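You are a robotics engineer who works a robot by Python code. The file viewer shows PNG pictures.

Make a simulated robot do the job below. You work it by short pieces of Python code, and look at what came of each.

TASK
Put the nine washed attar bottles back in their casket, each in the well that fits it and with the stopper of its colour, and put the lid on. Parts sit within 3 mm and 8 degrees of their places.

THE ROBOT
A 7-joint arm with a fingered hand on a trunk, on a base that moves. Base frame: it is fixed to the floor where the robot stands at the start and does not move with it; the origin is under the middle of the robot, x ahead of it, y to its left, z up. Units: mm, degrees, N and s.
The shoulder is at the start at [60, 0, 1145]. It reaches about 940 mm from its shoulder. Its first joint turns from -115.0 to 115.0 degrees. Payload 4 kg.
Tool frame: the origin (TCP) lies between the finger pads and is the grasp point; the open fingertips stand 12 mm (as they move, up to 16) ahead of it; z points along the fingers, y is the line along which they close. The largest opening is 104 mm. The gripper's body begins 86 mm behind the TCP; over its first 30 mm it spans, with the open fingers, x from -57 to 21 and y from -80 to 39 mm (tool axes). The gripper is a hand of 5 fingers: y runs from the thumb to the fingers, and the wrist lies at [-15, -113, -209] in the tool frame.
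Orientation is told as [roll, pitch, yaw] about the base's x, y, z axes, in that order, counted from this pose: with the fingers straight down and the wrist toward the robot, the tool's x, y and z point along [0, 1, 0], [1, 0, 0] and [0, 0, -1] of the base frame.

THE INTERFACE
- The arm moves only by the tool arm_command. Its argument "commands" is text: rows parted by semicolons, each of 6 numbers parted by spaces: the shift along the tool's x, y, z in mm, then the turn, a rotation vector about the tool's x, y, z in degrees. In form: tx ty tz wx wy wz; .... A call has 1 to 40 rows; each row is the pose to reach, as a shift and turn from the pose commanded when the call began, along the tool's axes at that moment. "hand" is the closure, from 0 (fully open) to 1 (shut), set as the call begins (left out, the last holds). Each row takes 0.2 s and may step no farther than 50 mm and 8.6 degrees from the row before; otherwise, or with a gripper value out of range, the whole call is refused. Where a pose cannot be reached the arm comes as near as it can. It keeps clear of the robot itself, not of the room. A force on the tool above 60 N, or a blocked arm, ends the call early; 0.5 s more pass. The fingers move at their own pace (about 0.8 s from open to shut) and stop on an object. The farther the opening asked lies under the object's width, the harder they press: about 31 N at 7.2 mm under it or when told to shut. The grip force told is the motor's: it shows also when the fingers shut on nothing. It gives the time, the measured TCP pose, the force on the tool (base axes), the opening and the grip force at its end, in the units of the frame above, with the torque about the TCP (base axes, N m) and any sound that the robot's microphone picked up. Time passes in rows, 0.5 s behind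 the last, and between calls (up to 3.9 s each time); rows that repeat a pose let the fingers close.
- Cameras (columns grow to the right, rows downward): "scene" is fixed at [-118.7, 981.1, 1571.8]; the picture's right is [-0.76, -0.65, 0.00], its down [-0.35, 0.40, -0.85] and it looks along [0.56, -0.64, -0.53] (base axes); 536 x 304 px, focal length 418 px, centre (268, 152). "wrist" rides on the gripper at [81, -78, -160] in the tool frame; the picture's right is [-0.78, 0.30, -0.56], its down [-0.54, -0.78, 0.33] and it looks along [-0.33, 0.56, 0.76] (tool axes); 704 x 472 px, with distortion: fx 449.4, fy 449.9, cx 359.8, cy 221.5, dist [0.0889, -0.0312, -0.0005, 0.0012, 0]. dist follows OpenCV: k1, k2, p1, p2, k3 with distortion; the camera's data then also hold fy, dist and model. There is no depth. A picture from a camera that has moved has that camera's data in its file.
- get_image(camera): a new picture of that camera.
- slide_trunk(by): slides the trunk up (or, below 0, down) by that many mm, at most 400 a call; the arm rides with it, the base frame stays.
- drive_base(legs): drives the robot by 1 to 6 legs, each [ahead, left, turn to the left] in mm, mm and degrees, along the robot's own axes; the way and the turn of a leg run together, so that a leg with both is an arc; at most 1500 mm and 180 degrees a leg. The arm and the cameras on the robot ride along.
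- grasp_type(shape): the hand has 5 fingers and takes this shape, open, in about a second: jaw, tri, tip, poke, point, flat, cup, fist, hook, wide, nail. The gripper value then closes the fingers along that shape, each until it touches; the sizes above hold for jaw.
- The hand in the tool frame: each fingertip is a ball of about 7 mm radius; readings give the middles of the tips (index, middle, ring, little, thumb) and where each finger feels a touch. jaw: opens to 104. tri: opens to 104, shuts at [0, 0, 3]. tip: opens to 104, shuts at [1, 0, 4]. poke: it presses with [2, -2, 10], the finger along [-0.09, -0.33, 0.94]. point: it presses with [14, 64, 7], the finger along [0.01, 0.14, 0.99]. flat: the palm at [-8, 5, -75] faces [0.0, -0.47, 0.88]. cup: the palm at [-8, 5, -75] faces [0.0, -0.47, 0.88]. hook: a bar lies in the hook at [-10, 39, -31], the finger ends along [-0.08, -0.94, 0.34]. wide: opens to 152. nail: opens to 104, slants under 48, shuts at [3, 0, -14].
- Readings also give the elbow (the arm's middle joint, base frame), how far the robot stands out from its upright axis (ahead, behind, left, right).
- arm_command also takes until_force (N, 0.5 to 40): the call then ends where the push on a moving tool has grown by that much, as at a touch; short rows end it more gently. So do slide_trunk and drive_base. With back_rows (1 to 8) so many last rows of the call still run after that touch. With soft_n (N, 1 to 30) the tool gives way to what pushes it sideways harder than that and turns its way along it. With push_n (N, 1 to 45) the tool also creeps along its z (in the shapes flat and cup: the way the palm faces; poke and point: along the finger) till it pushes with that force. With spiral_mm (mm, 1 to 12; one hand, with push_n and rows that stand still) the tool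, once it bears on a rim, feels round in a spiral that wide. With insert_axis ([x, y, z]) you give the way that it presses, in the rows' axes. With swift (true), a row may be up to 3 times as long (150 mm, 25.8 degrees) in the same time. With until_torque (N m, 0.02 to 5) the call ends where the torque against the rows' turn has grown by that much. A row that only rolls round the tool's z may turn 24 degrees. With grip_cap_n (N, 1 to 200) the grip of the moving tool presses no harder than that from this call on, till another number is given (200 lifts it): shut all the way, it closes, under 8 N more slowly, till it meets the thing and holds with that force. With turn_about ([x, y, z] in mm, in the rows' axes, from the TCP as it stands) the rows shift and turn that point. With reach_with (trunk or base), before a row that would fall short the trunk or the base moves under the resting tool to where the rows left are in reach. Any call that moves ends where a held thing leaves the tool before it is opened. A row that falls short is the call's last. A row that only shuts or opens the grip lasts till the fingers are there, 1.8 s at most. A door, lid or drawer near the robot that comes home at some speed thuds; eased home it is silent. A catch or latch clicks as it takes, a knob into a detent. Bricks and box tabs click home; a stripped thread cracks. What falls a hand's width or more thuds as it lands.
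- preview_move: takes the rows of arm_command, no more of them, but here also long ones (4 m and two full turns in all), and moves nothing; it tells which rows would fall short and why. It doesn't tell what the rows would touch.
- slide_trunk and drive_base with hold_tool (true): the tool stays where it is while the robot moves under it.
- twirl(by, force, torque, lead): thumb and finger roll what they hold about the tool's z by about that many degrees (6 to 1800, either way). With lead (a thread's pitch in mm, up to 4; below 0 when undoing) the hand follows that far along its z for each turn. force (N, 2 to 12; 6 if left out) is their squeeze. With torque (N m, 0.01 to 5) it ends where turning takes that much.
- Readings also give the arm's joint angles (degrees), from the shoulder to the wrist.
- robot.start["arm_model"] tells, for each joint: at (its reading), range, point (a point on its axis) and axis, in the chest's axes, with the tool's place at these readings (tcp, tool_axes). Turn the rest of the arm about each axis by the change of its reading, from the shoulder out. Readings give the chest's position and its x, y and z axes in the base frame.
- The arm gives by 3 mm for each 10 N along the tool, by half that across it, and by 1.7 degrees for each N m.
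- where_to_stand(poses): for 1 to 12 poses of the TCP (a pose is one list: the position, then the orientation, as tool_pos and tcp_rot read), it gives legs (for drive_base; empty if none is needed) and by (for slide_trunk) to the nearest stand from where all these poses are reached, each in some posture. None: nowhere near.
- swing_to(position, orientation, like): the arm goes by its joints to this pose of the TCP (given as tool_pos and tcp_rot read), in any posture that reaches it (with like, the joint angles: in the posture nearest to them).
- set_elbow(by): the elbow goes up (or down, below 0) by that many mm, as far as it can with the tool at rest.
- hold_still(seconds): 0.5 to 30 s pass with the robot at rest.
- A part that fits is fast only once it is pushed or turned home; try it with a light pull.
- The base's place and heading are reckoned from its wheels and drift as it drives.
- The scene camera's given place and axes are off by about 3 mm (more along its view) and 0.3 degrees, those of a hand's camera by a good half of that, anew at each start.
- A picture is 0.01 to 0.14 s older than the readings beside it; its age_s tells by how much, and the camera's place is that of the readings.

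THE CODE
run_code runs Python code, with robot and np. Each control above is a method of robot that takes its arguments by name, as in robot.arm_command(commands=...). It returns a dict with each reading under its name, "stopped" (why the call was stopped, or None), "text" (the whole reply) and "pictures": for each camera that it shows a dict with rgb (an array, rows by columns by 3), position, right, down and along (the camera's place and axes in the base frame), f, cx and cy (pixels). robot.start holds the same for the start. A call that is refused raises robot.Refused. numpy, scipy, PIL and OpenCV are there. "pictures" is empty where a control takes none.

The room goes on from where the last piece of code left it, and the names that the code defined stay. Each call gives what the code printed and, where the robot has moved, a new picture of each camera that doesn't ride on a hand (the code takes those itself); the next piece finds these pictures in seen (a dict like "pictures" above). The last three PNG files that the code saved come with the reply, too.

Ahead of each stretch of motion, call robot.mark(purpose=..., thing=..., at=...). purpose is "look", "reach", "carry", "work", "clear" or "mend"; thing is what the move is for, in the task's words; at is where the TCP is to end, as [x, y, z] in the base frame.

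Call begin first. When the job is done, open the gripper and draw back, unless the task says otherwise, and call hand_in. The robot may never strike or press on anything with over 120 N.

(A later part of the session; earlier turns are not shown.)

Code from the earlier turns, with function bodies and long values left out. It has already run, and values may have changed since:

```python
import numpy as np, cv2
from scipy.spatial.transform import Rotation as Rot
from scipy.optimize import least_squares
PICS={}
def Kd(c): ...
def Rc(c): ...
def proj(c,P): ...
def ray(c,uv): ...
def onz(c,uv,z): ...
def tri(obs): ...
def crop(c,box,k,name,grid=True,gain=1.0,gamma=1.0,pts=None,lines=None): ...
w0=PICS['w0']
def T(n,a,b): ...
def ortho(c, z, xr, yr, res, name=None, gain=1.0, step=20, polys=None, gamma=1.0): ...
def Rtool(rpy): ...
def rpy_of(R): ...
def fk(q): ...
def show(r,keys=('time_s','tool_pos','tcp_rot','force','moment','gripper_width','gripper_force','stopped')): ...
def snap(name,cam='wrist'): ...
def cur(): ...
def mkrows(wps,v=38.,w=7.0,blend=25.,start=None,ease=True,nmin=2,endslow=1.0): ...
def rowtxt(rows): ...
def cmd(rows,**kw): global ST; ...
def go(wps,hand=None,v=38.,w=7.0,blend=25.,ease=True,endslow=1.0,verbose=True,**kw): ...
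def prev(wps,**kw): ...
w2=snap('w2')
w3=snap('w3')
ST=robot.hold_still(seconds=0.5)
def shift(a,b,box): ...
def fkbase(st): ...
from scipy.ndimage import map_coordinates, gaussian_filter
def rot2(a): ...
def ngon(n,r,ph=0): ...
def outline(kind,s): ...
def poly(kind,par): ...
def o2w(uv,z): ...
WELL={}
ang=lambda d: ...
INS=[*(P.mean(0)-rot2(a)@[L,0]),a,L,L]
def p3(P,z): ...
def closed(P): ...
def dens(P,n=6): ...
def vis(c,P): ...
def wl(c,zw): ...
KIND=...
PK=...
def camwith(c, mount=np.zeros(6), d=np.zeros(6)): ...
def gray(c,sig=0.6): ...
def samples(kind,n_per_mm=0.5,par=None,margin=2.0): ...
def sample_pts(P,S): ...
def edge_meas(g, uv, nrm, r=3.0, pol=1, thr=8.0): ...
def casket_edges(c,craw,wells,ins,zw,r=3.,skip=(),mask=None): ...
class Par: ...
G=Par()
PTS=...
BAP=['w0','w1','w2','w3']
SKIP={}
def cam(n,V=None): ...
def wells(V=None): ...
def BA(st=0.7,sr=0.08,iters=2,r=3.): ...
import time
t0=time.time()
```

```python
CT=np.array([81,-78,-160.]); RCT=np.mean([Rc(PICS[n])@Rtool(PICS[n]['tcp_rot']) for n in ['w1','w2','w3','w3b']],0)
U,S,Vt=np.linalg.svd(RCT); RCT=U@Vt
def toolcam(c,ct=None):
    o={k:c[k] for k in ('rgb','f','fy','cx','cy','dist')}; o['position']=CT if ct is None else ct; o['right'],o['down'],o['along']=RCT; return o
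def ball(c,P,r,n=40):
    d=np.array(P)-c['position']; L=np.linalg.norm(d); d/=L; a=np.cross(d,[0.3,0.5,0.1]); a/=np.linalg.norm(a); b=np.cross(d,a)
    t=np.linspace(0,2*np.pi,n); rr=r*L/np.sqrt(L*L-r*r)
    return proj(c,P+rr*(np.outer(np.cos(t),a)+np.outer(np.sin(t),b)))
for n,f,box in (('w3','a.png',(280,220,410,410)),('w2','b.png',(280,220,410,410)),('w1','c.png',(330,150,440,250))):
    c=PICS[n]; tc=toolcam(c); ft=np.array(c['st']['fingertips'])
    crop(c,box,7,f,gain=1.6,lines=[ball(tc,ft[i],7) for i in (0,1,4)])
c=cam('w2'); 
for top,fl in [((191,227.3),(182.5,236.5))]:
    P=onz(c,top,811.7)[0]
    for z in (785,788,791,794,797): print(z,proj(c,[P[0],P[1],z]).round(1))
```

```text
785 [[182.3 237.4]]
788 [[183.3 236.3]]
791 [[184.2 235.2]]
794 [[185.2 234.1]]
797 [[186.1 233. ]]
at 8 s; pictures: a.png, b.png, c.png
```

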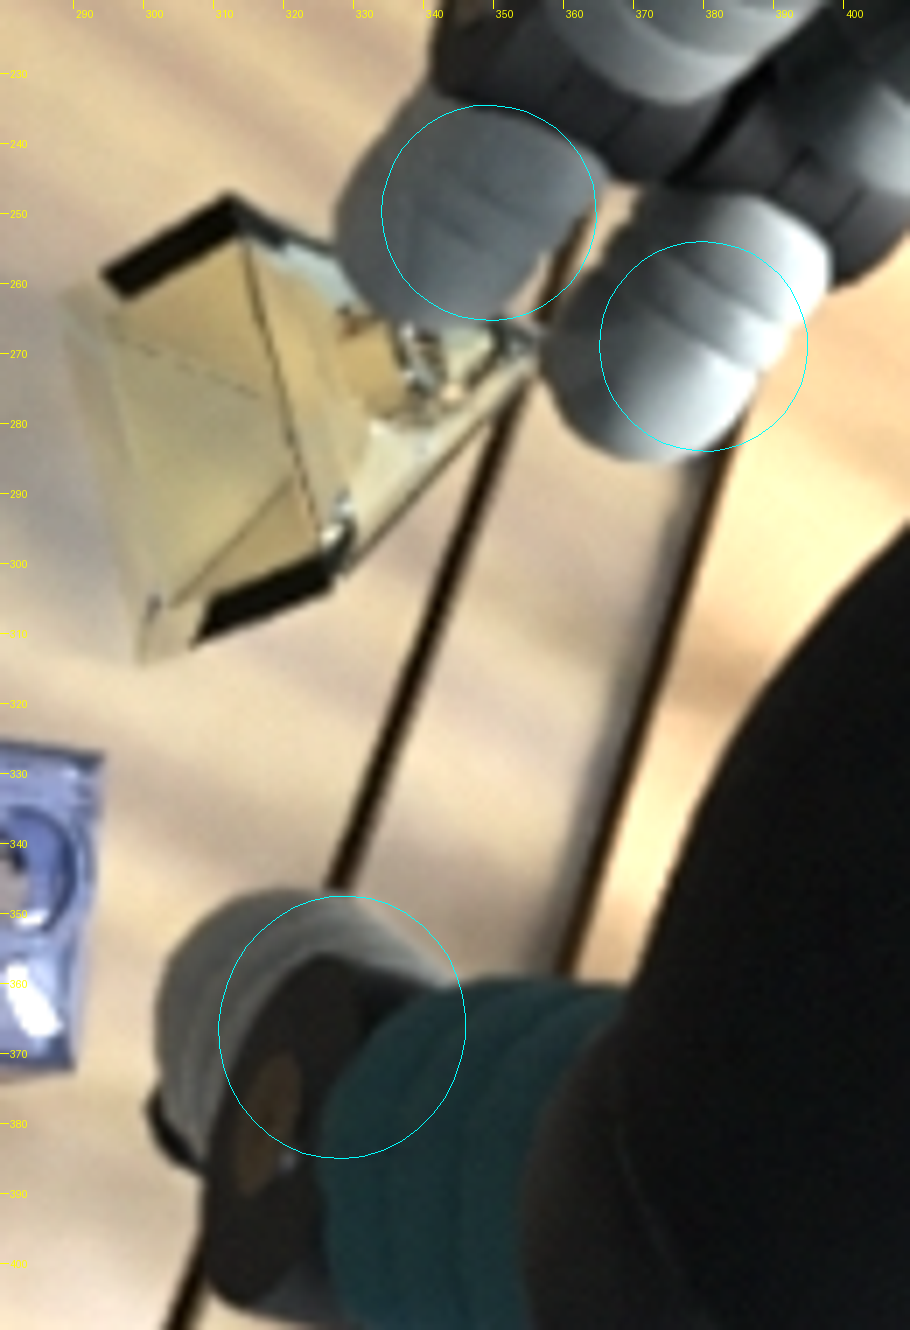

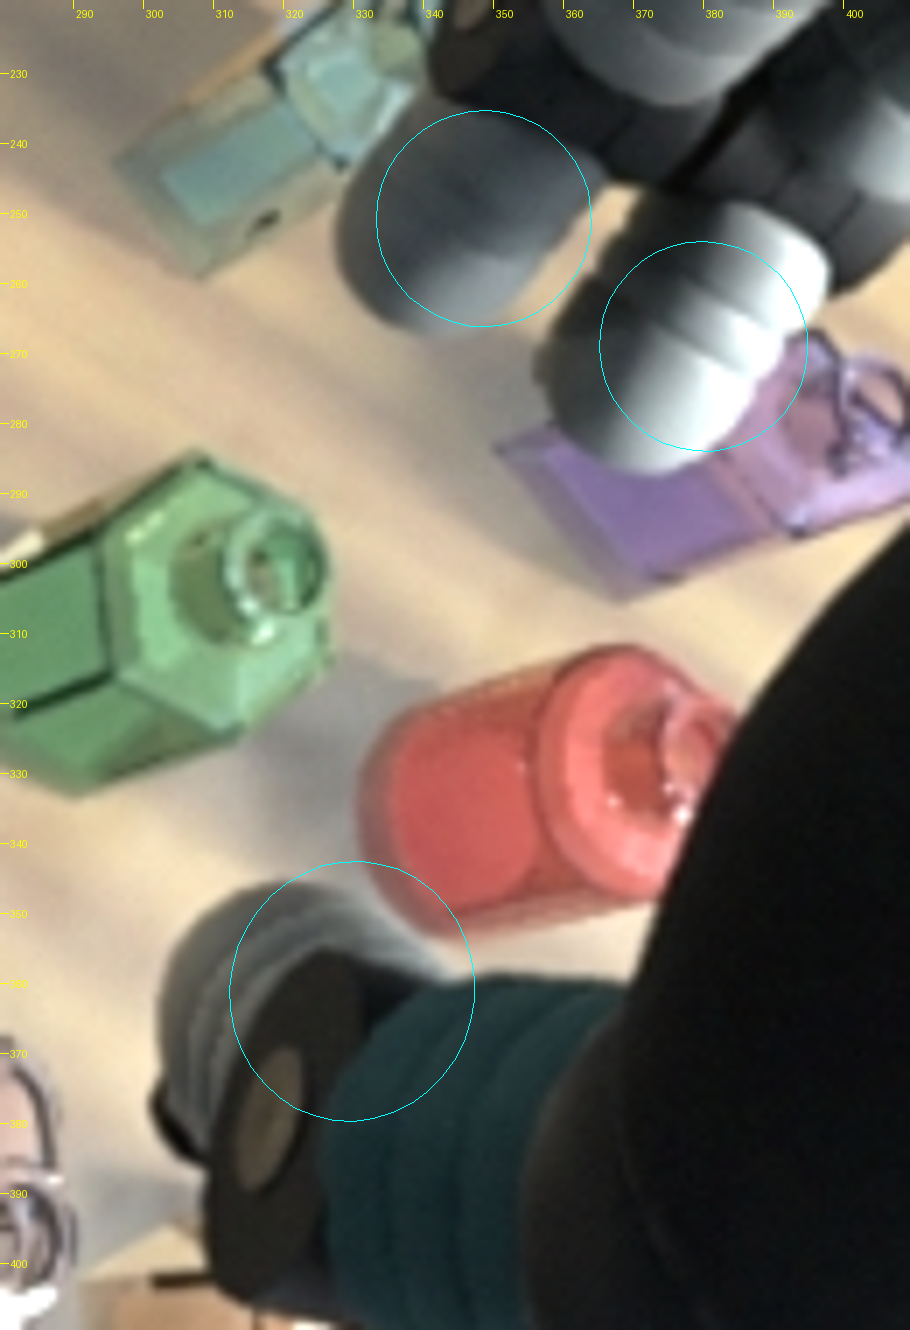

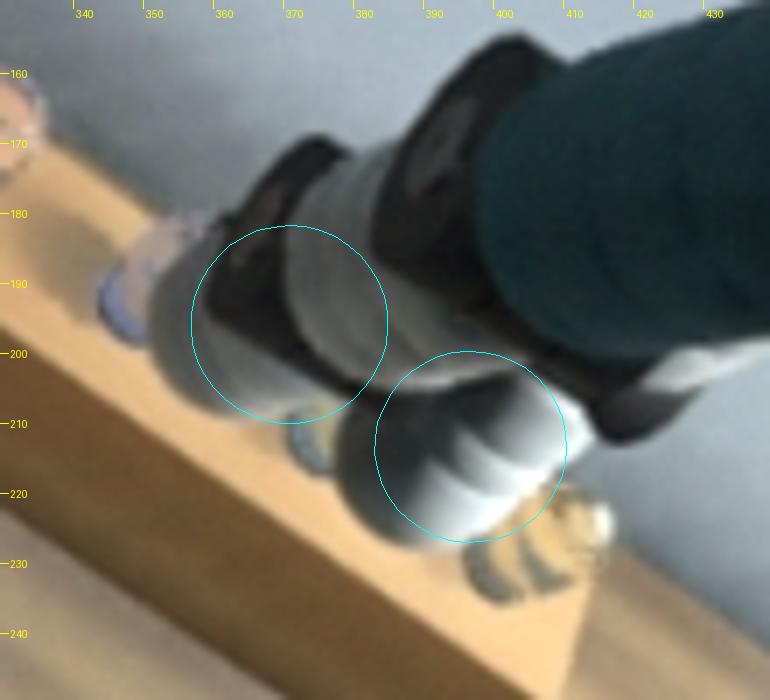

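```python
print('cam steps',PICS['w2']['position']-PICS['w1']['position'],PICS['w3']['position']-PICS['w2']['position'])
CT=np.array([78.7,-76.5,-162.1])      # true camera place in the tool frame
CREP=np.array([79.9,-76.4,-160.7])    # reported camera place in the tool frame
# fold the mount's shift into the map
dm=RCT@(CT-CREP); print('mount',dm)
sh=Rc(w3).T@(dm-G.v['mount'][:3]); G.v['mount'][:3]=dm; MOUNT0=G.v['mount'].copy(); print(sh)
for k in G.v:
    if k[0] in 'WB': G.v[k][:2]+=sh[:2]
    if k[0]=='P': G.v[k]+=sh
G.v['zw']+=sh[2]; G.v['zb']+=sh[2]
def tcp_of(c):
    R=Rc(c).T@RCT; return c['position']-R@CT,R
NS=[0]
def look(name=None):
    global LAST
    if name is None: NS[0]+=1; name='p%d'%NS[0]
    snap(name); LAST=name; return name
def est(n=None):
    n=n or LAST
    c=camwith(PICS[n],np.r_[G.v['mount'][:3],0,0,0],np.r_[G.v.get('d'+n,np.zeros(6))[:3],0,0,0]); return tcp_of(c)
def cur(): return est()
def go(wps,hand=None,v=38.,w=7.0,blend=25.,ease=True,endslow=1.0,name=None,extra=0,**kw):
    rows=mkrows(wps,v,w,blend,ease=ease,endslow=endslow)
    if extra: rows=np.r_[rows,np.repeat(rows[-1:],extra,0)]
    if hand is not None: kw['hand']=hand
    cmd(rows,**kw); n=look(name); P,R=est()
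    print(n,'rows',len(rows),'t',ST['time_s'],'est',P.round(1),rpy_of(R).round(2),'err',(P-wps[-1][0]).round(1),'read',ST['tool_pos'],'F',ST['force'],'w',ST['gripper_width'],ST['gripper_force'],'stop',ST['stopped'])
    return ST
LAST='w3'; print(est()[0],rpy_of(est()[1]))
def ring(c,xy,z,r,n=33): return proj(c,p3(closed(ngon(n-1,r))+xy,z))
c=cam('w3'); L=[]
zt,zs,_=G.v['zb']; print(zt,zs)
for b in ['red','green','blue','orange','pink']:
    P=G.v['Pn'+b]; P=onz(c,PTS['n'+b]['w3'],zt+60)[0]; L+=[ring(c,P[:2],zt+60,7),ring(c,P[:2],zt+48,7)]
    if b=='red': L+=[ring(c,P[:2],zs,16.8),ring(c,P[:2],zt,16.8)]
crop(w3,(130,110,300,240),8,'a.png',gain=1.4,lines=L)
B=G.v['Bblue']; print(B)
robot.mark(purpose='reach',thing='blue square bottle',at=[float(B[0]),float(B[1]),840])
def grasp_xy(xy,yaw): return np.array(xy)+rot2(yaw)@[1.7,0]
go([([*grasp_xy(B[:2],17.8),868],17.8)],name='h1',v=30)
crop(PICS['h1'],(220,220,420,420),6,'b.png',gain=1.4)
```

```text
cam steps [  18.7 -115.3  -44. ] [  19.5 -160.1  -56.6]
mount [ 1.68092808  0.25478323 -0.72080946]
[ 0.20979716 -1.11812173  1.42092538]
[620.52923841 -81.53072135 954.89221618] [-4.06786797e-03  3.34887916e-03  1.77572961e+01]
781.2174884979764 825.8024963367023
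[636.51619507 -98.86123449  35.85343391  14.66842896]
h1 rows 6 t 9.4 est [637.3 -96.5 868.1] [ 0.03  0.05 17.87] err [-0.9  1.9  0.1] read [639.0, -96.5, 868.5] F [0.3, -0.2, 0.4] w 36.6 0.1 stop None
at 9 s; pictures: scene, a.png, b.png
```

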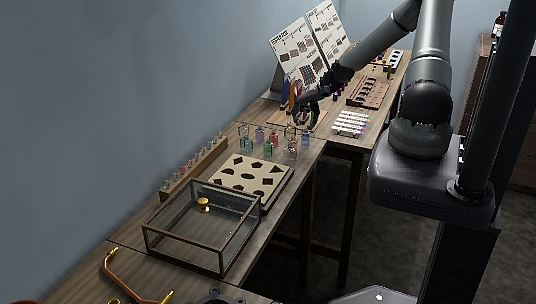

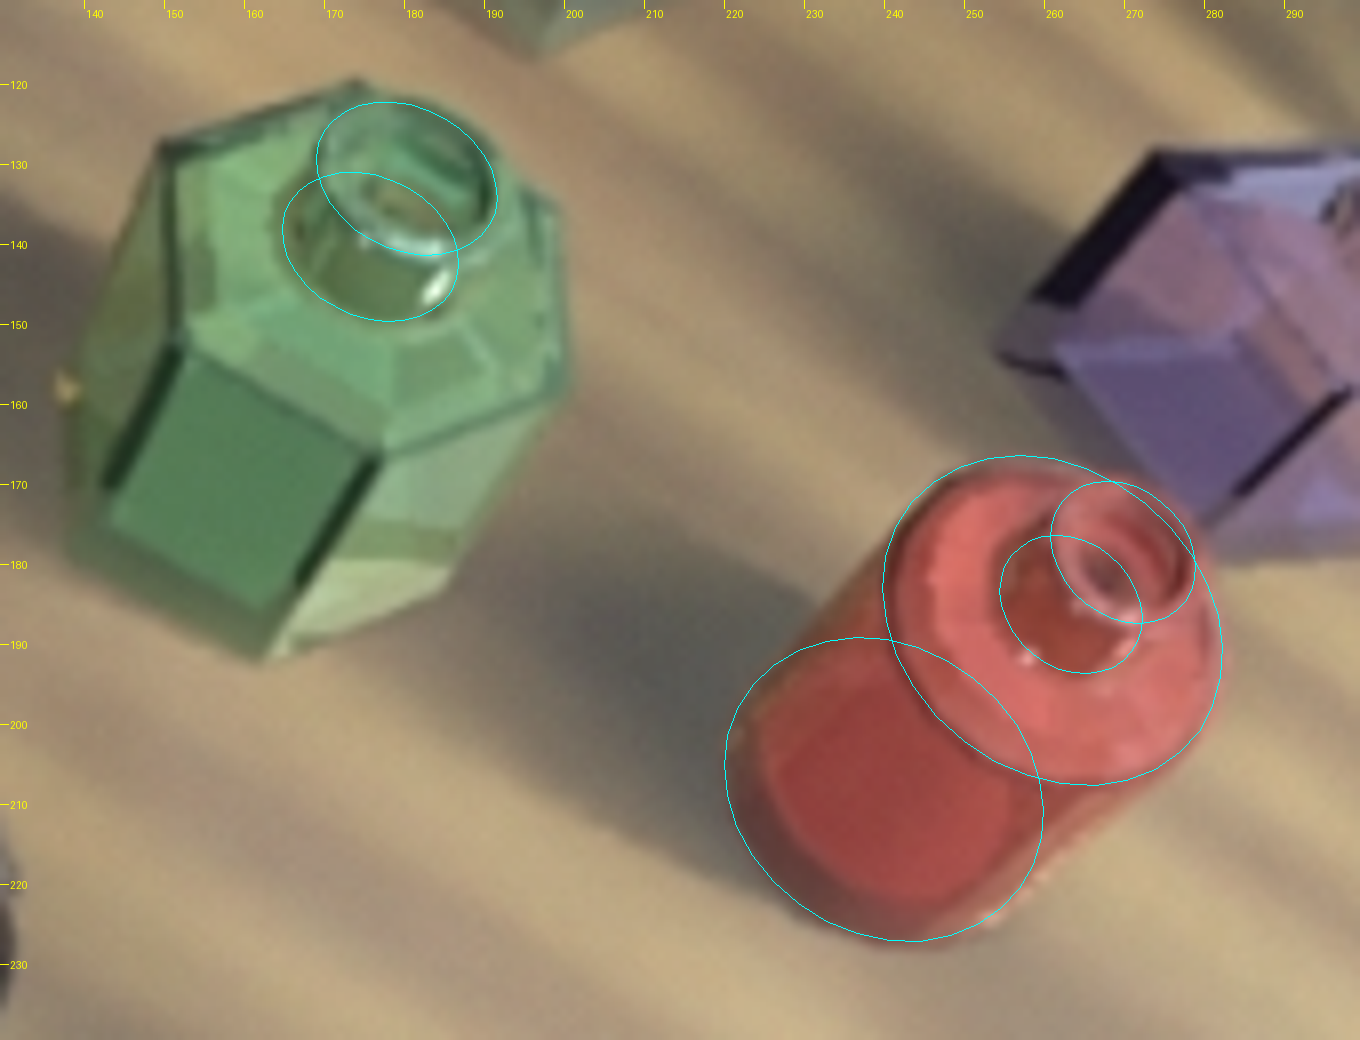

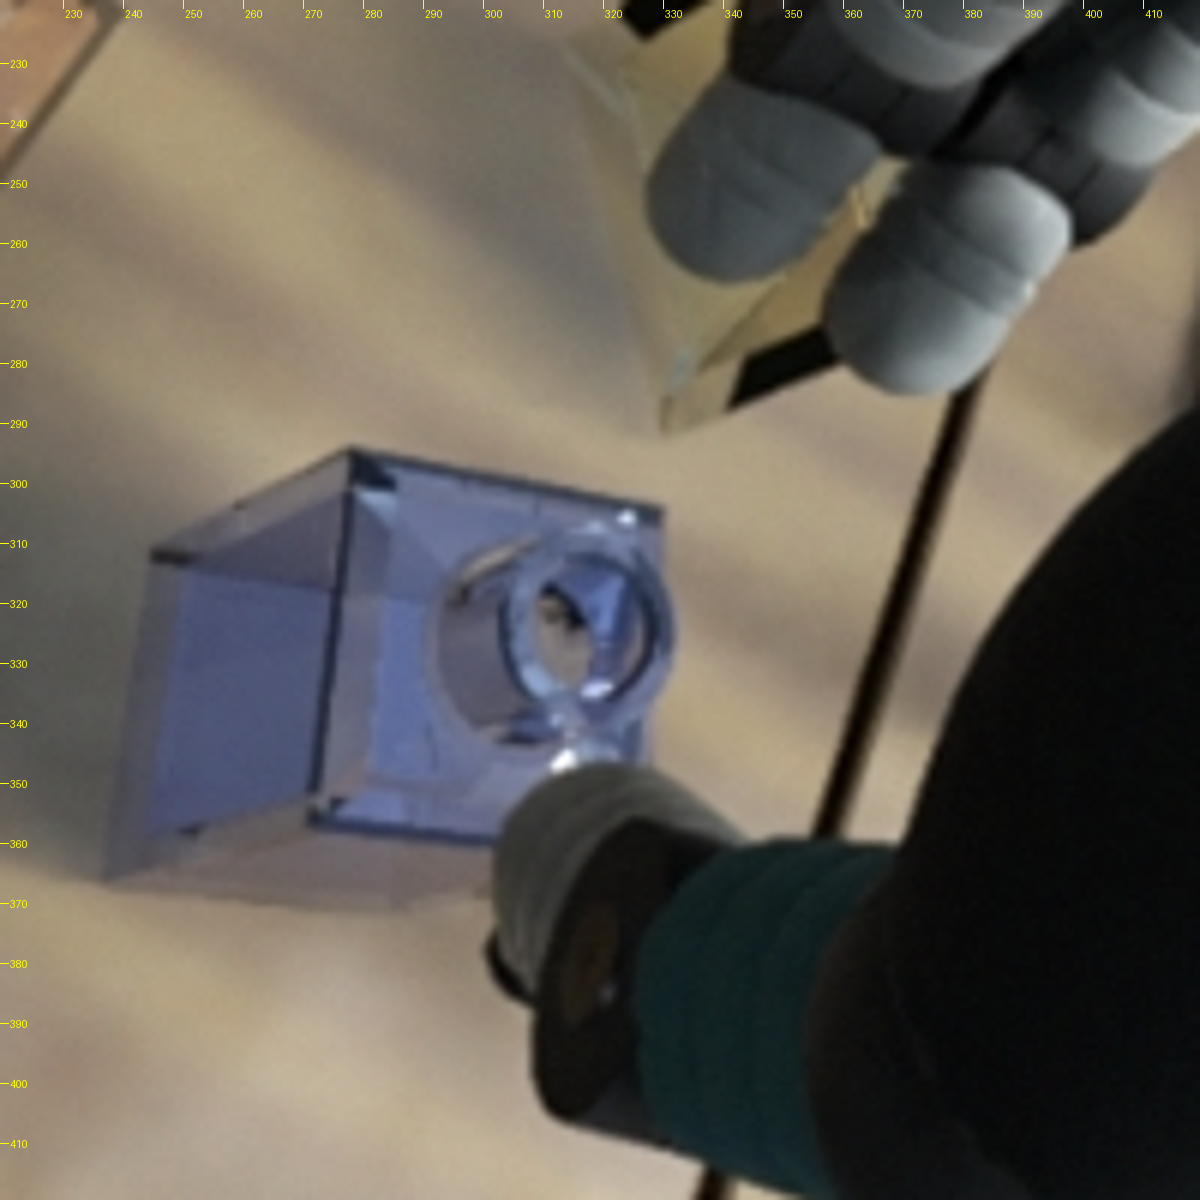

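```python
crop(PICS['h1'],(0,0,470,330),3,'a.png',gain=1.3)
c=cam('h1'); zt,zs,_=G.v['zb']
def bl(c,b,par=None,zt=None,H=44.6,HN=60,rn=7.3):
    par=G.v['B'+b] if par is None else par; zt=G.v['zb'][0] if zt is None else zt
    P=poly(KIND[b],par); L=[proj(c,p3(closed(P),zt)),proj(c,p3(closed(P),zt+H))]
    if len(P)<8: L+=[proj(c,[[*q,zt],[*q,zt+H]]) for q in P]
    L+=[ring(c,neckxy(b,par),zt+HN,rn)]
    return L
NOFF={'clear':10.5}
def neckxy(b,par): return np.array(par[:2])+rot2(par[2])@[NOFF.get(b,0),0]
L=[]
for b in ['blue','orange','yellow','green','teal','purple','clear']: L+=bl(c,b)
crop(PICS['h1'],(60,20,400,400),4,'b.png',gain=1.3,lines=L)
```

```text
at 9 s; pictures: a.png, b.png
```

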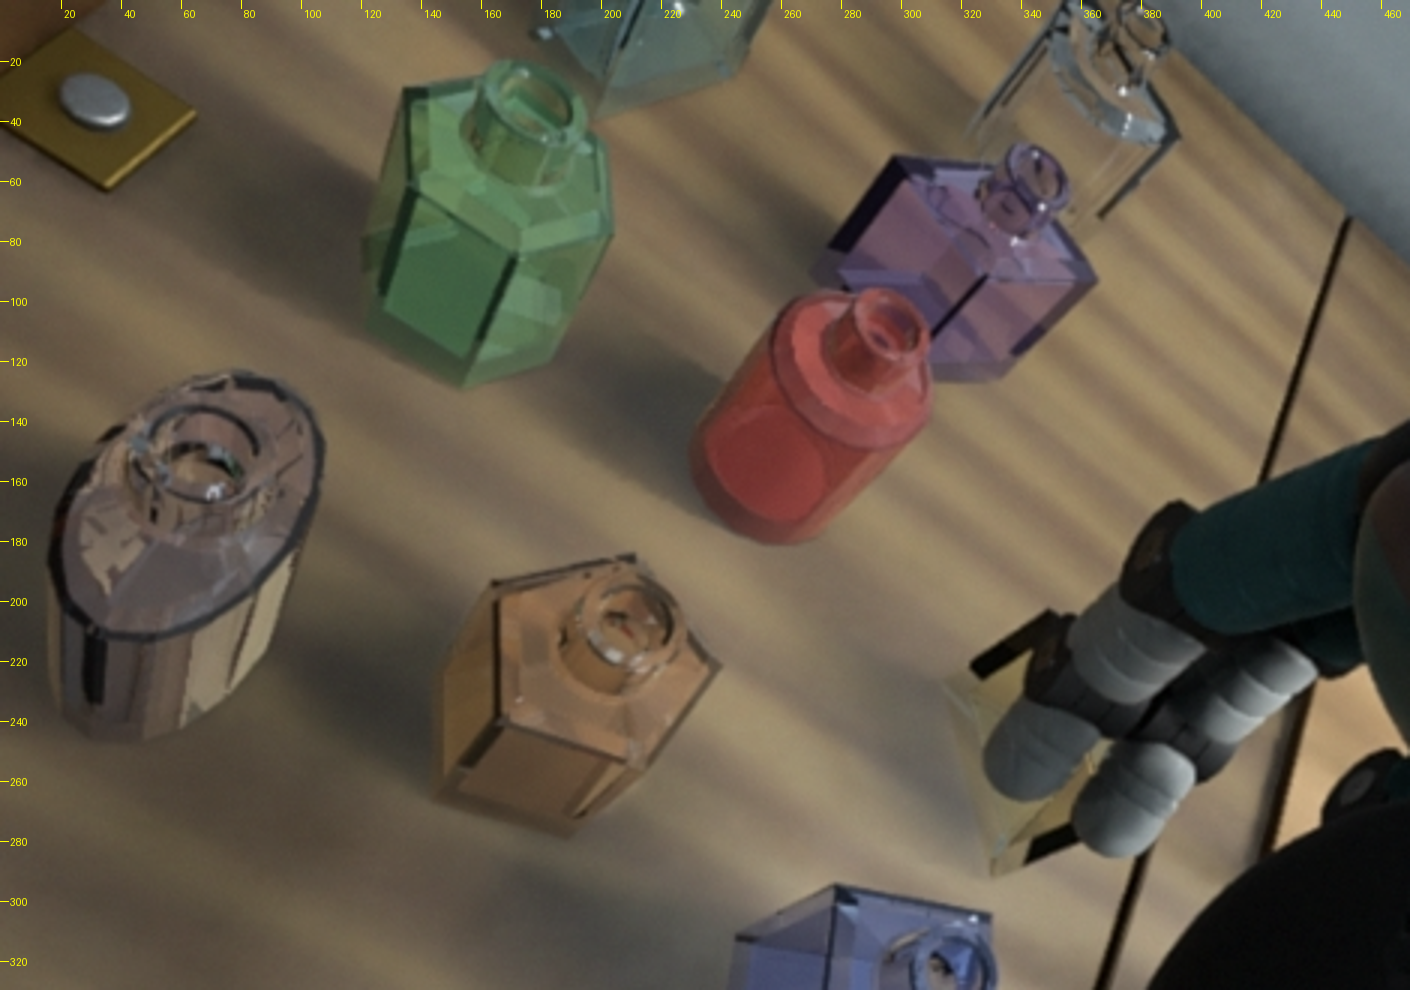

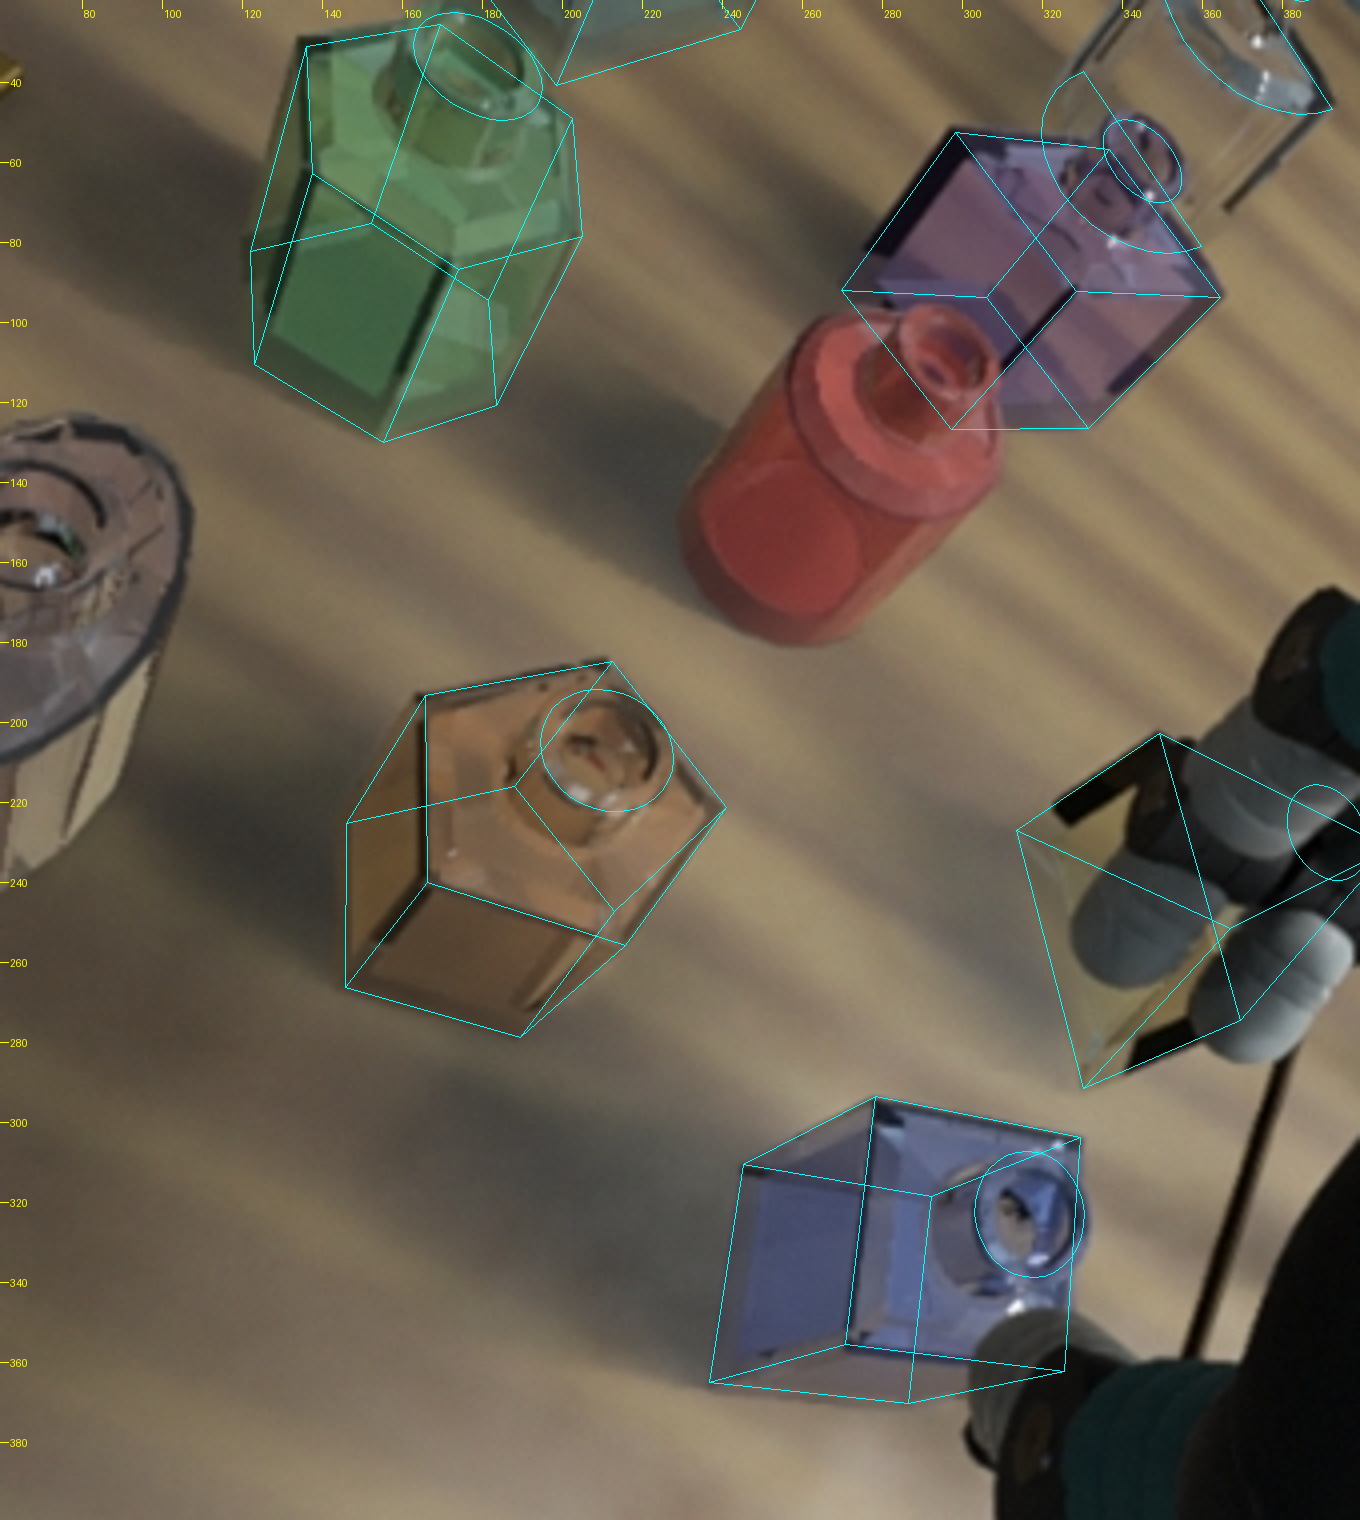

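```python
from scipy.spatial import ConvexHull
HM_OPEN=[(323,245),(338,223),(343,201),(370,186),(386,163),(450,141),(480,133),(704,133),(704,472),(500,472),(480,412),(420,442),(380,445),(355,424),(306,410),(296,380),(298,355),(318,342),(345,354),(366,354),(376,325),(398,298),(438,270),(438,232),(402,264),(387,287),(370,292),(352,277),(340,272),(324,262)]
HM_W0=[(350,195),(375,168),(450,140),(704,133),(704,472),(260,472),(300,405),(360,360),(400,290),(440,262),(380,235),(352,215)]
def pmask(polys,dil=0):
    m=np.zeros((472,704),np.uint8)
    for P in polys: cv2.fillPoly(m,[np.round(np.array(P)*8).astype(np.int32)],1,shift=3)
    if dil: m=cv2.dilate(m,cv2.getStructuringElement(cv2.MORPH_ELLIPSE,(2*dil+1,2*dil+1)))
    return m
def inm(m,uv):
    u=np.round(uv).astype(int); ok=(u[:,0]>=0)&(u[:,0]<704)&(u[:,1]>=0)&(u[:,1]<472)
    o=np.ones(len(u),bool); o[ok]=m[u[ok,1],u[ok,0]]>0; return o
def hull(U): return U[ConvexHull(U).vertices]
def lab(c):
    if '_l' not in c:
        L=cv2.cvtColor(c['rgb'].astype(np.float32)/255,cv2.COLOR_RGB2Lab); L[...,1:]*=1.5
        c['_l']=[gaussian_filter(L[...,j].astype(float),.5) for j in range(3)]
    return c['_l']
def sil_meas(craw,uv,nv,r=2.5,thr=1.6,frac=.4):
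    t=np.arange(-r-1,r+1.01,.25); tan=np.c_[-nv[:,1],nv[:,0]]; D2=0
    for g in lab(craw):
        prof=0
        for o in (-1.5,-.5,.5,1.5):
            X=uv[:,None,:]+t[None,:,None]*nv[:,None,:]+o*tan[:,None,:]
            prof=prof+map_coordinates(g,[X[...,1],X[...,0]],order=3,mode='nearest',prefilter=False)/4
        D2=D2+(prof[:,4:]-prof[:,:-4])**2
    D=np.sqrt(D2); tt=t[2:-2]; off=np.zeros(len(uv)); ok=np.zeros(len(uv),bool)
    for i,d in enumerate(D):
        pk=[j for j in range(1,len(d)-1) if d[j]>=d[j-1] and d[j]>d[j+1] and d[j]>max(thr,frac*d.max())]
        if pk:
            j=pk[-1]; off[i]=tt[j]+.25*.5*(d[j-1]-d[j+1])/(d[j-1]-2*d[j]+d[j+1]-1e-9); ok[i]=True
    ok&=(uv[:,0]>4)&(uv[:,0]<699)&(uv[:,1]>4)&(uv[:,1]<467)
    return uv+off[:,None]*nv,ok
def sil_edges(c,craw,Vx,mask,r=2.5,sp=2.5,**kw):
    U=proj(c,Vx); h=ConvexHull(U).vertices; ctr=U[h].mean(0); I=[];NV=[]
    for a,b in zip(h,np.roll(h,-1)):
        d=U[b]-U[a]; L=np.linalg.norm(d); nv=np.array([d[1],-d[0]])/L
        if nv@(U[a]-ctr)<0: nv=-nv
        ss=[.5] if L<9 else np.linspace(3/L,1-3/L,max(2,int((L-6)/sp)))
        if L<1.0: continue
        for s in ss: I.append((a,b,s)); NV.append(nv)
    I=np.array(I); NV=np.array(NV); uv=proj(c,spts(Vx,I))
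    e,ok=sil_meas(craw,uv,NV,r,**kw); ok&=~inm(mask,uv)
    return I[ok],e[ok],NV[ok]
def spts(Vx,I): s=I[:,2:3]; return Vx[I[:,0].astype(int)]*(1-s)+Vx[I[:,1].astype(int)]*s
def bverts(b,par,zt,zs):
    P=poly(KIND[b],par); return np.r_[p3(P,zt),p3(P,zs)]
def nverts(b,par,zt,rn=7.7):
    P=ngon(16,rn)+neckxy(b,par); return np.r_[p3(P,zt+46),p3(P,zt+61)]
P=onz(cam('w3'),PTS['nred']['w3'],zt+60)[0]; G.v['Bred']=np.array([P[0],P[1],0,16.7])
P=onz(cam('w3'),[(113,204.5),(86,271)],zs)[:,:2]; P0=onz(cam('w3'),PTS['npink']['w3'],zt+60)[0]
G.v['Bpink']=np.array([P0[0],P0[1],22,22.3,12.5]); G.v['Bclear'][4]=27.
VIS={'w0':list(KIND),'w2':['green','red','teal','pink','purple'],'w3':list(KIND),'h1':list(KIND)}
HM={'w0':HM_W0}
def bottle_edges(n,r=2.5):
    c=cam(n); zt,zs,_=G.v['zb']; out=[]
    H={b:[hull(proj(c,bverts(b,G.v['B'+b],zt,zs))),hull(proj(c,nverts(b,G.v['B'+b],zt)))] for b in VIS.get(n,[]) if vis(c,bverts(b,G.v['B'+b],zt,zs)).all()}
    for b in H:
        m=pmask([HM.get(n,HM_OPEN)]+[H[b][1]]+[h for o in H if o!=b for h in H[o]],3)
        I,e,nv=sil_edges(c,PICS[n],bverts(b,G.v['B'+b],zt,zs),m,r)
        if len(I): out.append((b,I,e,nv))
    return out
def BA(st=0.4,sr=0.06,iters=2,r=3.,usepk=False,free=None,smount=(.5,.5,1.5,.2,.2,.2)):
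    for it in range(iters):
        E={n:casket_edges(cam(n),PICS[n],wells(),G.v['Wins'],G.v['zw'][0],r=r,skip=SKIP.get(n,()),mask=CMASK.get(n)) for n in BAP}
        EB={n:bottle_edges(n,r) for n in BAP}
        keys=[k for k in G.v if (k[0]!='d' or k[1:] in BAP)] if free is None else free
        x0=G.pack(keys)
        def f(x,det=False):
            V=G.un(x); C={n:cam(n,V) for n in BAP}; R=[]; D={}
            PL={k:poly('rect' if k=='ins' else k,V['W'+k]) for k in list(WELL)+['ins']}
            BV={b:bverts(b,V['B'+b],V['zb'][0],V['zb'][1]) for b in KIND}
            for n in BAP:
                if E[n]:
                    Q=np.concatenate([p3(sample_pts(PL[k],S),V['zw'][0]+(1. if k=='ins' else 0)) for k,S,e,nv in E[n]])
                    e=np.concatenate([a[2] for a in E[n]]); nv=np.concatenate([a[3] for a in E[n]])
                    rr=((proj(C[n],Q)-e)*nv).sum(1); R.append(rr/.8); D[n]=rr
                if EB[n]:
                    Q=np.concatenate([spts(BV[b],I) for b,I,e,nv in EB[n]])
                    e=np.concatenate([a[2] for a in EB[n]]); nv=np.concatenate([a[3] for a in EB[n]])
                    rr=((proj(C[n],Q)-e)*nv).sum(1); R.append(rr/.8); D[n+'b']=rr
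            for n in BAP:
                ks=[k for k,o in PTS.items() if n in o]
                if ks:
                    rr=(proj(C[n],[V['P'+k] for k in ks])-[PTS[k][n] for k in ks]).ravel(); R.append(rr/.5); D.setdefault('pts',[]).extend(rr)
            r1=np.concatenate(R); R=[np.sign(r1)*np.sqrt(np.log1p(r1**2))]
            for n in BAP:
                s=np.array([st,st,st,sr,sr,sr]) if n!='w0' else np.array([3,3,st,.3,.3,.3]); R.append(V['d'+n]/s)
            R.append((V['mount']-np.r_[MOUNT0[:3],0,0,0])/np.array(smount))
            R.append((x-x0)*5e-2)
            return D if det else np.concatenate(R)
        s=least_squares(f,x0,max_nfev=8,x_scale='jac'); G.v.update(G.un(s.x))
    D=f(s.x,True); print({k:(len(v),round(float(np.median(np.abs(v))*1.48),2)) for k,v in D.items()})
    return E,EB
CMASK={}
PTS['scr1']['h1']=(31.3,33.2); PTS['tab1a']['h1']=(64.7,36.5); PTS['tab1b']['h1']=(34.7,62)
PTS['nblue']['h1']=(317.3,323.8); PTS['norange']['h1']=(209.5,208); PTS['nred']['h1']=(296.7,108); PTS['ngreen']['h1']=(176.5,34.5); PTS['npurple']['h1']=(345,58.5)
BAP=['w0','w1','w2','w3','h1']; G.v['dh1']=np.zeros(6); SKIP['w3']=list(WELL)+['ins']; SKIP['h1']=list(WELL)+['ins']
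t0=time.time(); E,EB=BA(iters=3); print(time.time()-t0)
for k,v in G.v.items(): print(k,np.round(v,2))
for n,f,box,k in (('h1','a.png',(0,0,400,400),4),('w3','b.png',(50,30,370,390),4)):
    c=cam(n); L=[]
    for b in KIND: L+=bl(c,b,H=G.v['zb'][1]-G.v['zb'][0])
    crop(PICS[n],box,k,f,gain=1.3,lines=L,pts=np.concatenate([a[2] for a in EB[n]]))
```

```text
{'w0': (294, 0.2), 'w0b': (270, 0.38), 'w1': (571, 0.18), 'w2': (447, 0.12), 'w2b': (141, 0.48), 'w3b': (444, 0.32), 'h1b': (513, 0.33), 'pts': (88, 0.2)}
14.982460737228394
Wrect [668.   304.39 -37.58  21.96  11.66]
Wrhomb [708.09 174.8  -72.17  28.48  17.8 ]
Whex [603.12 284.15  -2.8   19.84]
Wpent [643.3  154.44  17.31  20.69]
Wsquare [558.44 198.8   37.17  15.91]
Wtri [578.12 134.12  77.26  28.16]
Whalf [684.55 251.46 -72.81  22.53  29.1 ]
Woval [623.17 219.29  16.22  23.48  13.84]
Wround [538.06 263.87   2.92  17.92]
Wins [622.89 219.93  17.3  102.14 102.11]
zw [814.83]
mount [ 1.69  0.25 -0.69  0.06 -0.12 -0.35]
zb [782.57 827.1  848.42]
Bblue [635.33 -99.16  36.3   15.04]
Borange [636.68 -27.2   30.44  19.3 ]
Byellow [710.3  -98.48  86.84  26.02]
Bteal [764.14  75.45  -5.49  20.39  10.8 ]
Bgreen [687.05  45.45  49.88  18.51]
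Bpurple [773.64  -6.41 -60.91  26.28  16.63]
Bclear [849.59   6.27 171.75  21.18  27.73]
Pscr1 [660.55  99.58 786.38]
Ptab1a [674.    93.98 784.5 ]
Ptab1b [652.32  87.22 784.33]
Pscr2 [857.71  92.05 785.97]
Ptab2b [850.12  80.05 781.88]
Prackb [837.29  98.73 781.77]
Prackt [840.75  98.37 820.04]
Pnblue [635.67 -98.94 842.16]
Pnred [714.98 -13.53 842.3 ]
Pngreen [687.02  46.01 841.97]
Pnclear [838.24   8.34 840.44]
Pnpurple [775.2   -5.98 841.05]
Pnteal [762.62  76.11 843.62]
Pnorange [634.68 -27.66 845.07]
Pnpink [610.35  21.44 841.86]
dw0 [-0.43 -0.24 -0.22 -0.12  0.23  0.2 ]
dw1 [-0.13 -0.13 -0.14  0.06  0.01 -0.05]
dw2 [-0.15 -0.2   0.3   0.02 -0.    0.04]
dw3 [-0.08  0.24  0.89 -0.08 -0.02 -0.02]
Bred [714.2  -13.75   7.81  16.78]
Bpink [610.33  21.58  23.98  22.52  12.56]
dh1 [ 0.37  0.09 -0.83  0.02  0.   -0.01]
at 9 s; pictures: a.png, b.png
```

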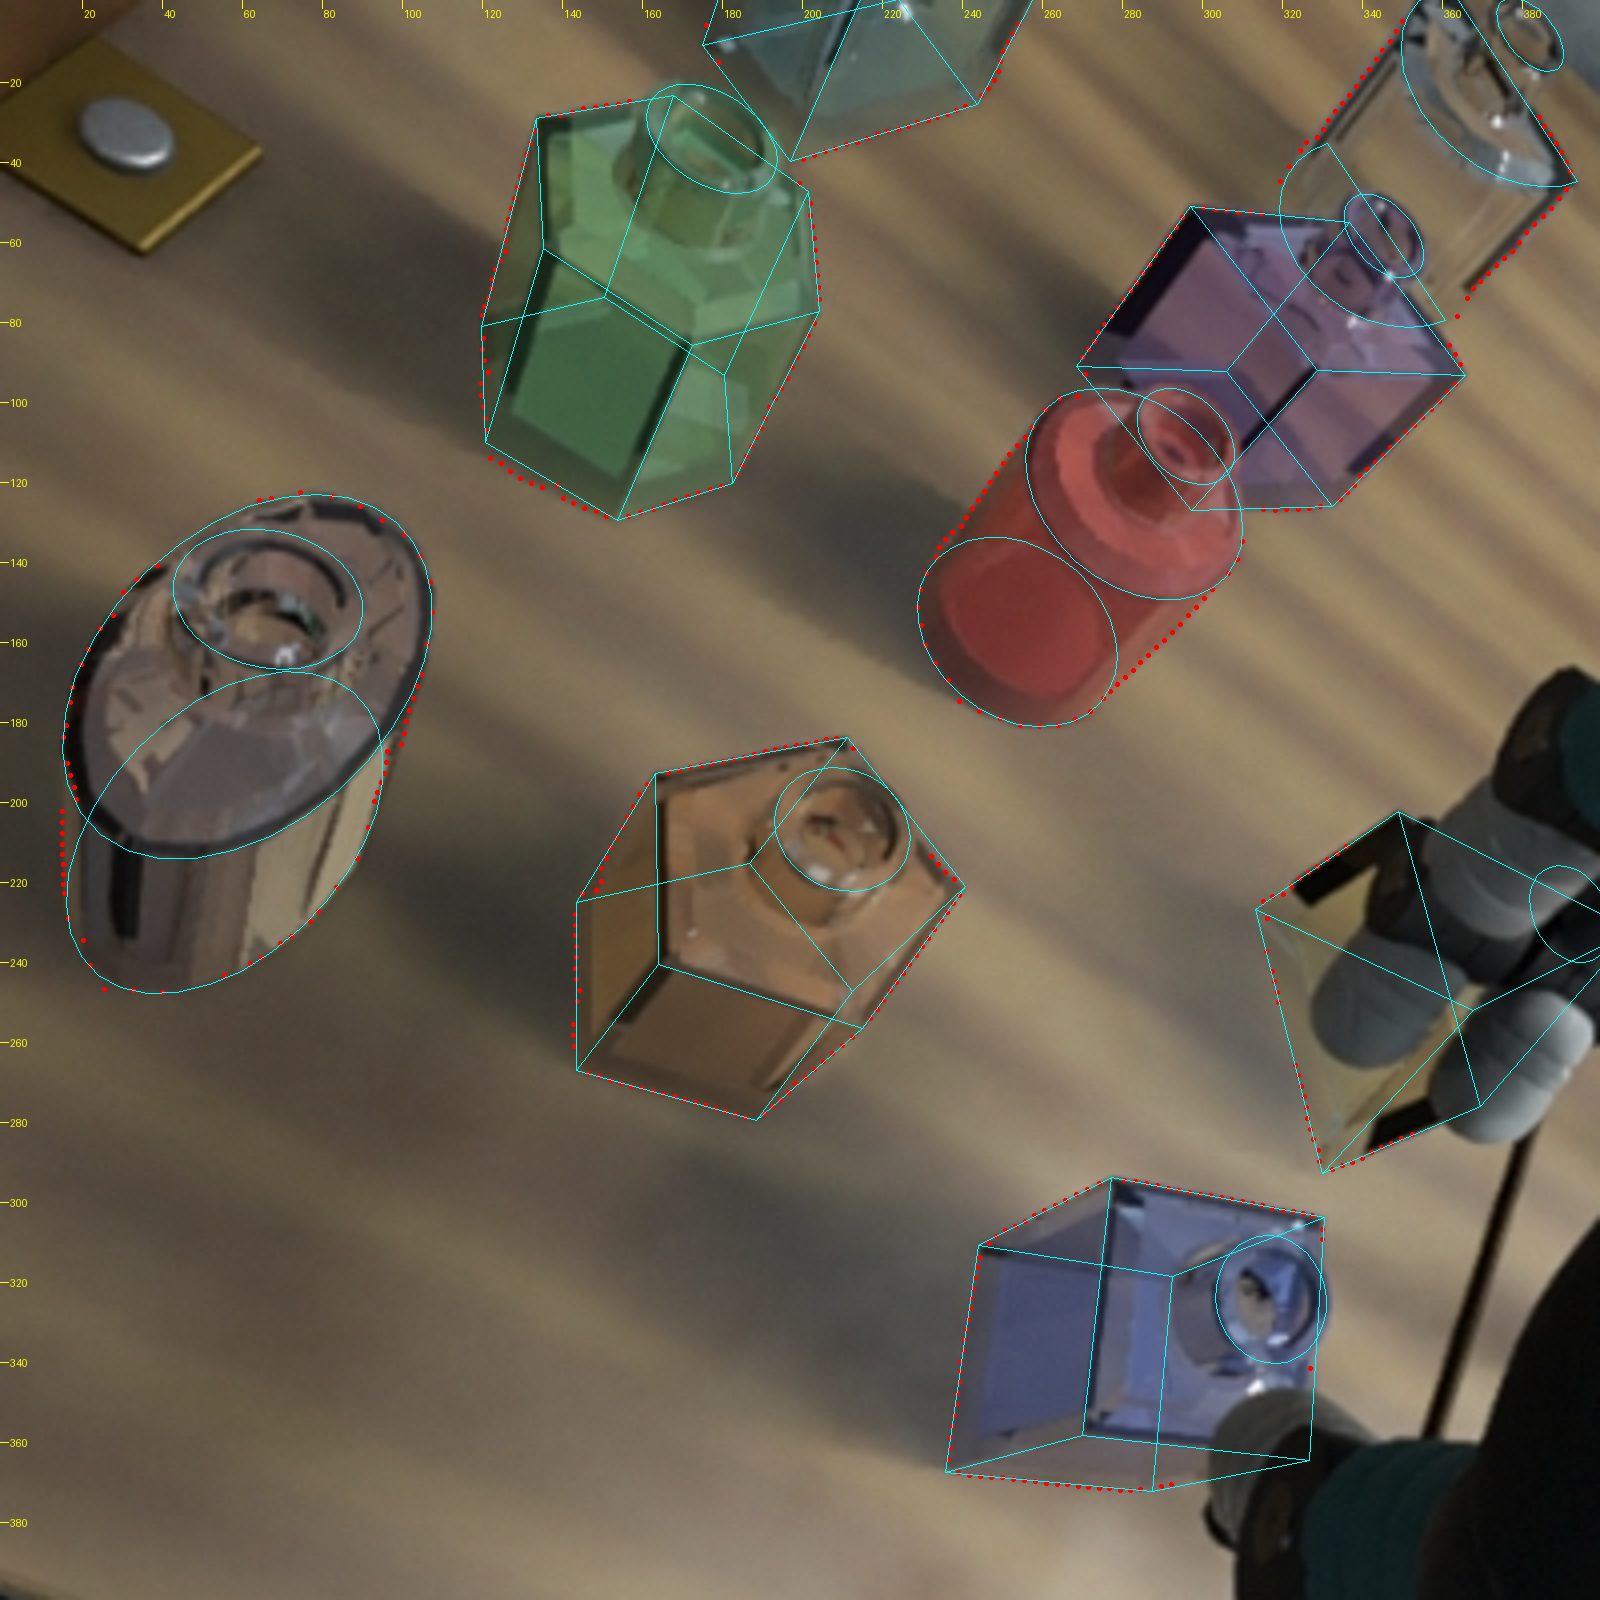

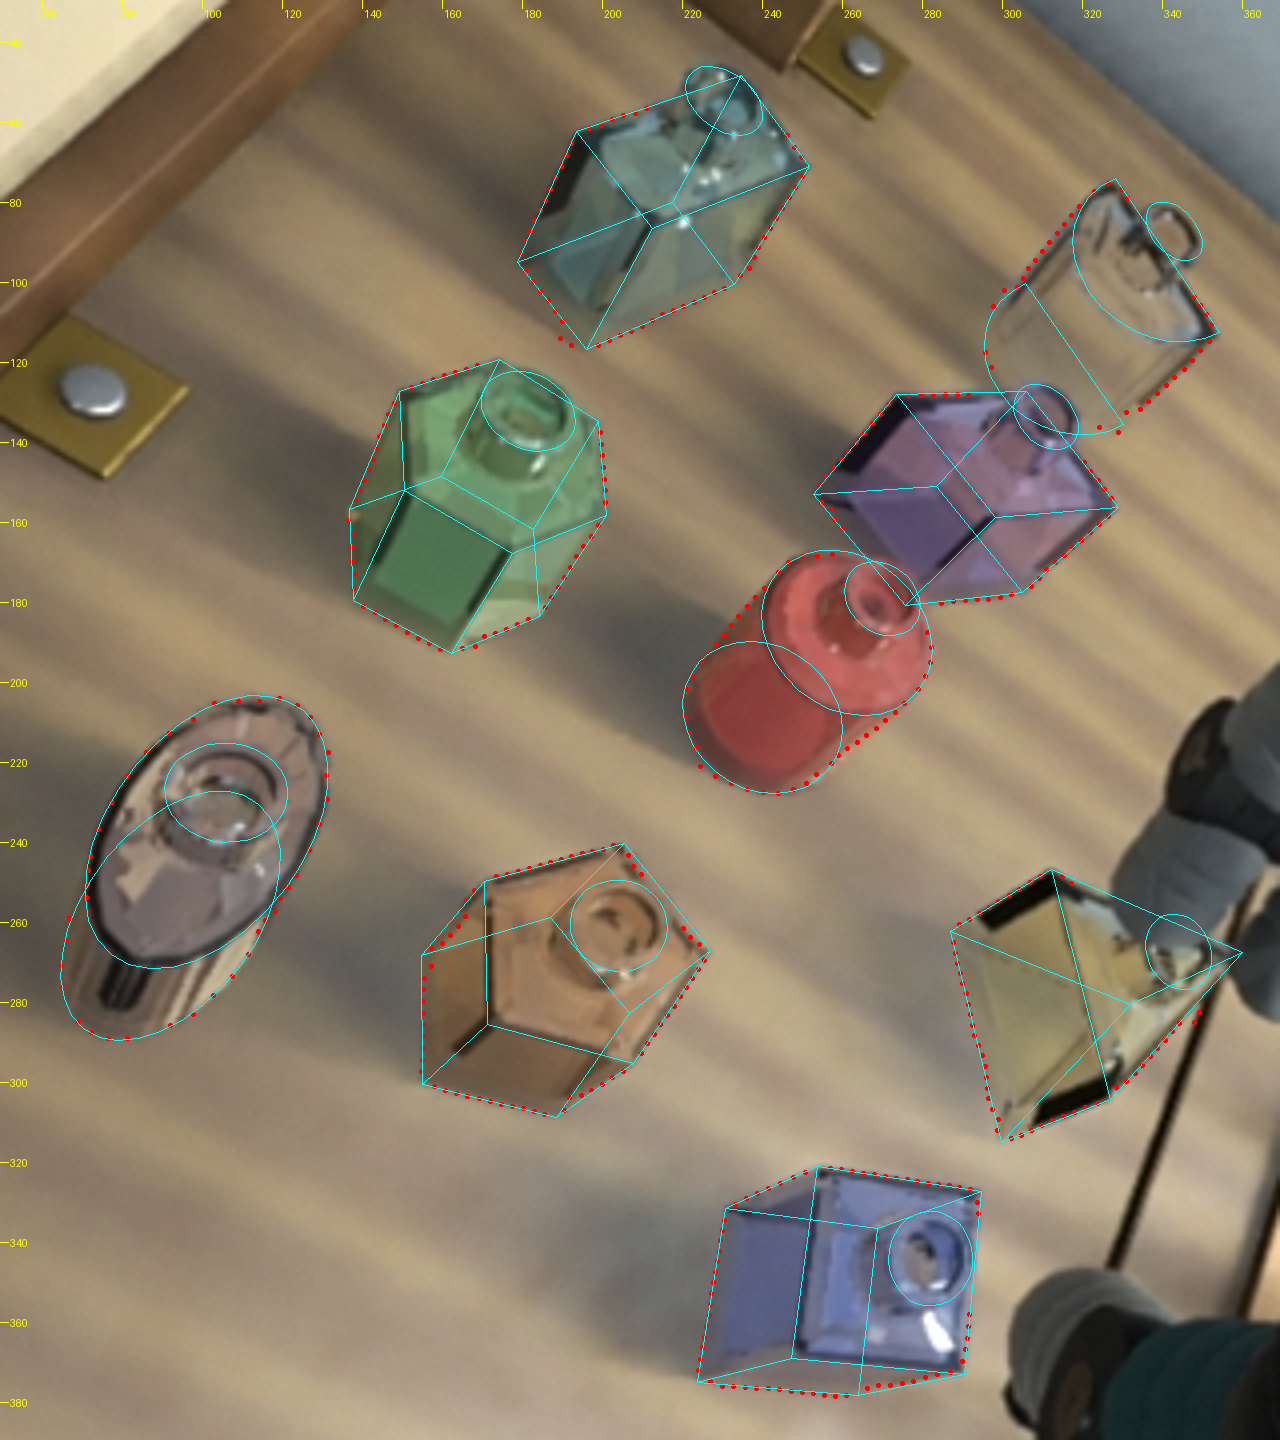

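```python
SUC={}
def locate(n,bots=None,casket=True,hm=None,r=4.,st=1.0,sr=0.08,verbose=True,cmask=None,skip=()):
    # refine this picture's pose against the map
    G.v.setdefault('d'+n,np.zeros(6))
    if bots is not None: VIS[n]=list(bots)
    if hm is not None: HM[n]=hm
    for rr in (r,2.5,2.0):
        E=casket_edges(cam(n),PICS[n],wells(),G.v['Wins'],G.v['zw'][0],r=rr,skip=skip,mask=cmask) if casket else []
        EB=bottle_edges(n,rr)
        Q=[p3(sample_pts(poly('rect' if k=='ins' else k,G.v['W'+k]),S),G.v['zw'][0]+(1. if k=='ins' else 0)) for k,S,e,nv in E]+[spts(bverts(b,G.v['B'+b],*G.v['zb'][:2]),I) for b,I,e,nv in EB]
        if not Q: print('nothing to locate by'); return
        Q=np.concatenate(Q); e=np.concatenate([a[2] for a in E+EB]); nv=np.concatenate([a[3] for a in E+EB])
        def f(d,det=False):
            x=((proj(camwith(PICS[n],G.v['mount'],d),Q)-e)*nv).sum(1)
            if det: return x
            x=x/.8; return np.r_[np.sign(x)*np.sqrt(np.log1p(x*x))*.6,d/np.array([st]*3+[sr]*3)]
        s=least_squares(f,G.v['d'+n]); G.v['d'+n]=s.x
    x=f(s.x,True)
    if verbose: print(n,'located',s.x.round(2),'n',len(x),'mad',round(np.median(np.abs(x))*1.48,2),'tcp',est(n)[0].round(1))
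    return e
ONTABLE=list(KIND)
B=G.v['Bblue']; ZT=G.v['zb'][0]; print(est()[0])
go([([*grasp_xy(B[:2],17.8),ZT+58.3],17.8)],name='g1',v=15)
locate('g1',ONTABLE,casket=False)
c=cam('g1'); crop(PICS['g1'],(230,210,430,410),6,'a.png',gain=1.4,lines=bl(c,'blue'))
P,R=est(); print('neck top in tool',R.T@(np.r_[B[:2],ZT+60]-P))
```

```text
[637.66256324 -96.39125962 867.24493331]
g1 rows 4 t 10.6 est [637.2 -98.9 841.9] [ 0.05 -0.03 17.79] err [ 0.3 -0.2  1. ] read [636.9, -99.5, 841.5] F [-0.6, 0.1, -0.2] w 36.6 0.1 stop None
g1 located [-0.19 -0.45 -1.    0.07 -0.01  0.01] n 449 mad 0.34 tcp [637.  -99.3 840.9]
neck top in tool [ 0.68879676 -1.57415782 -1.70249505]
at 11 s; pictures: scene, a.png
```

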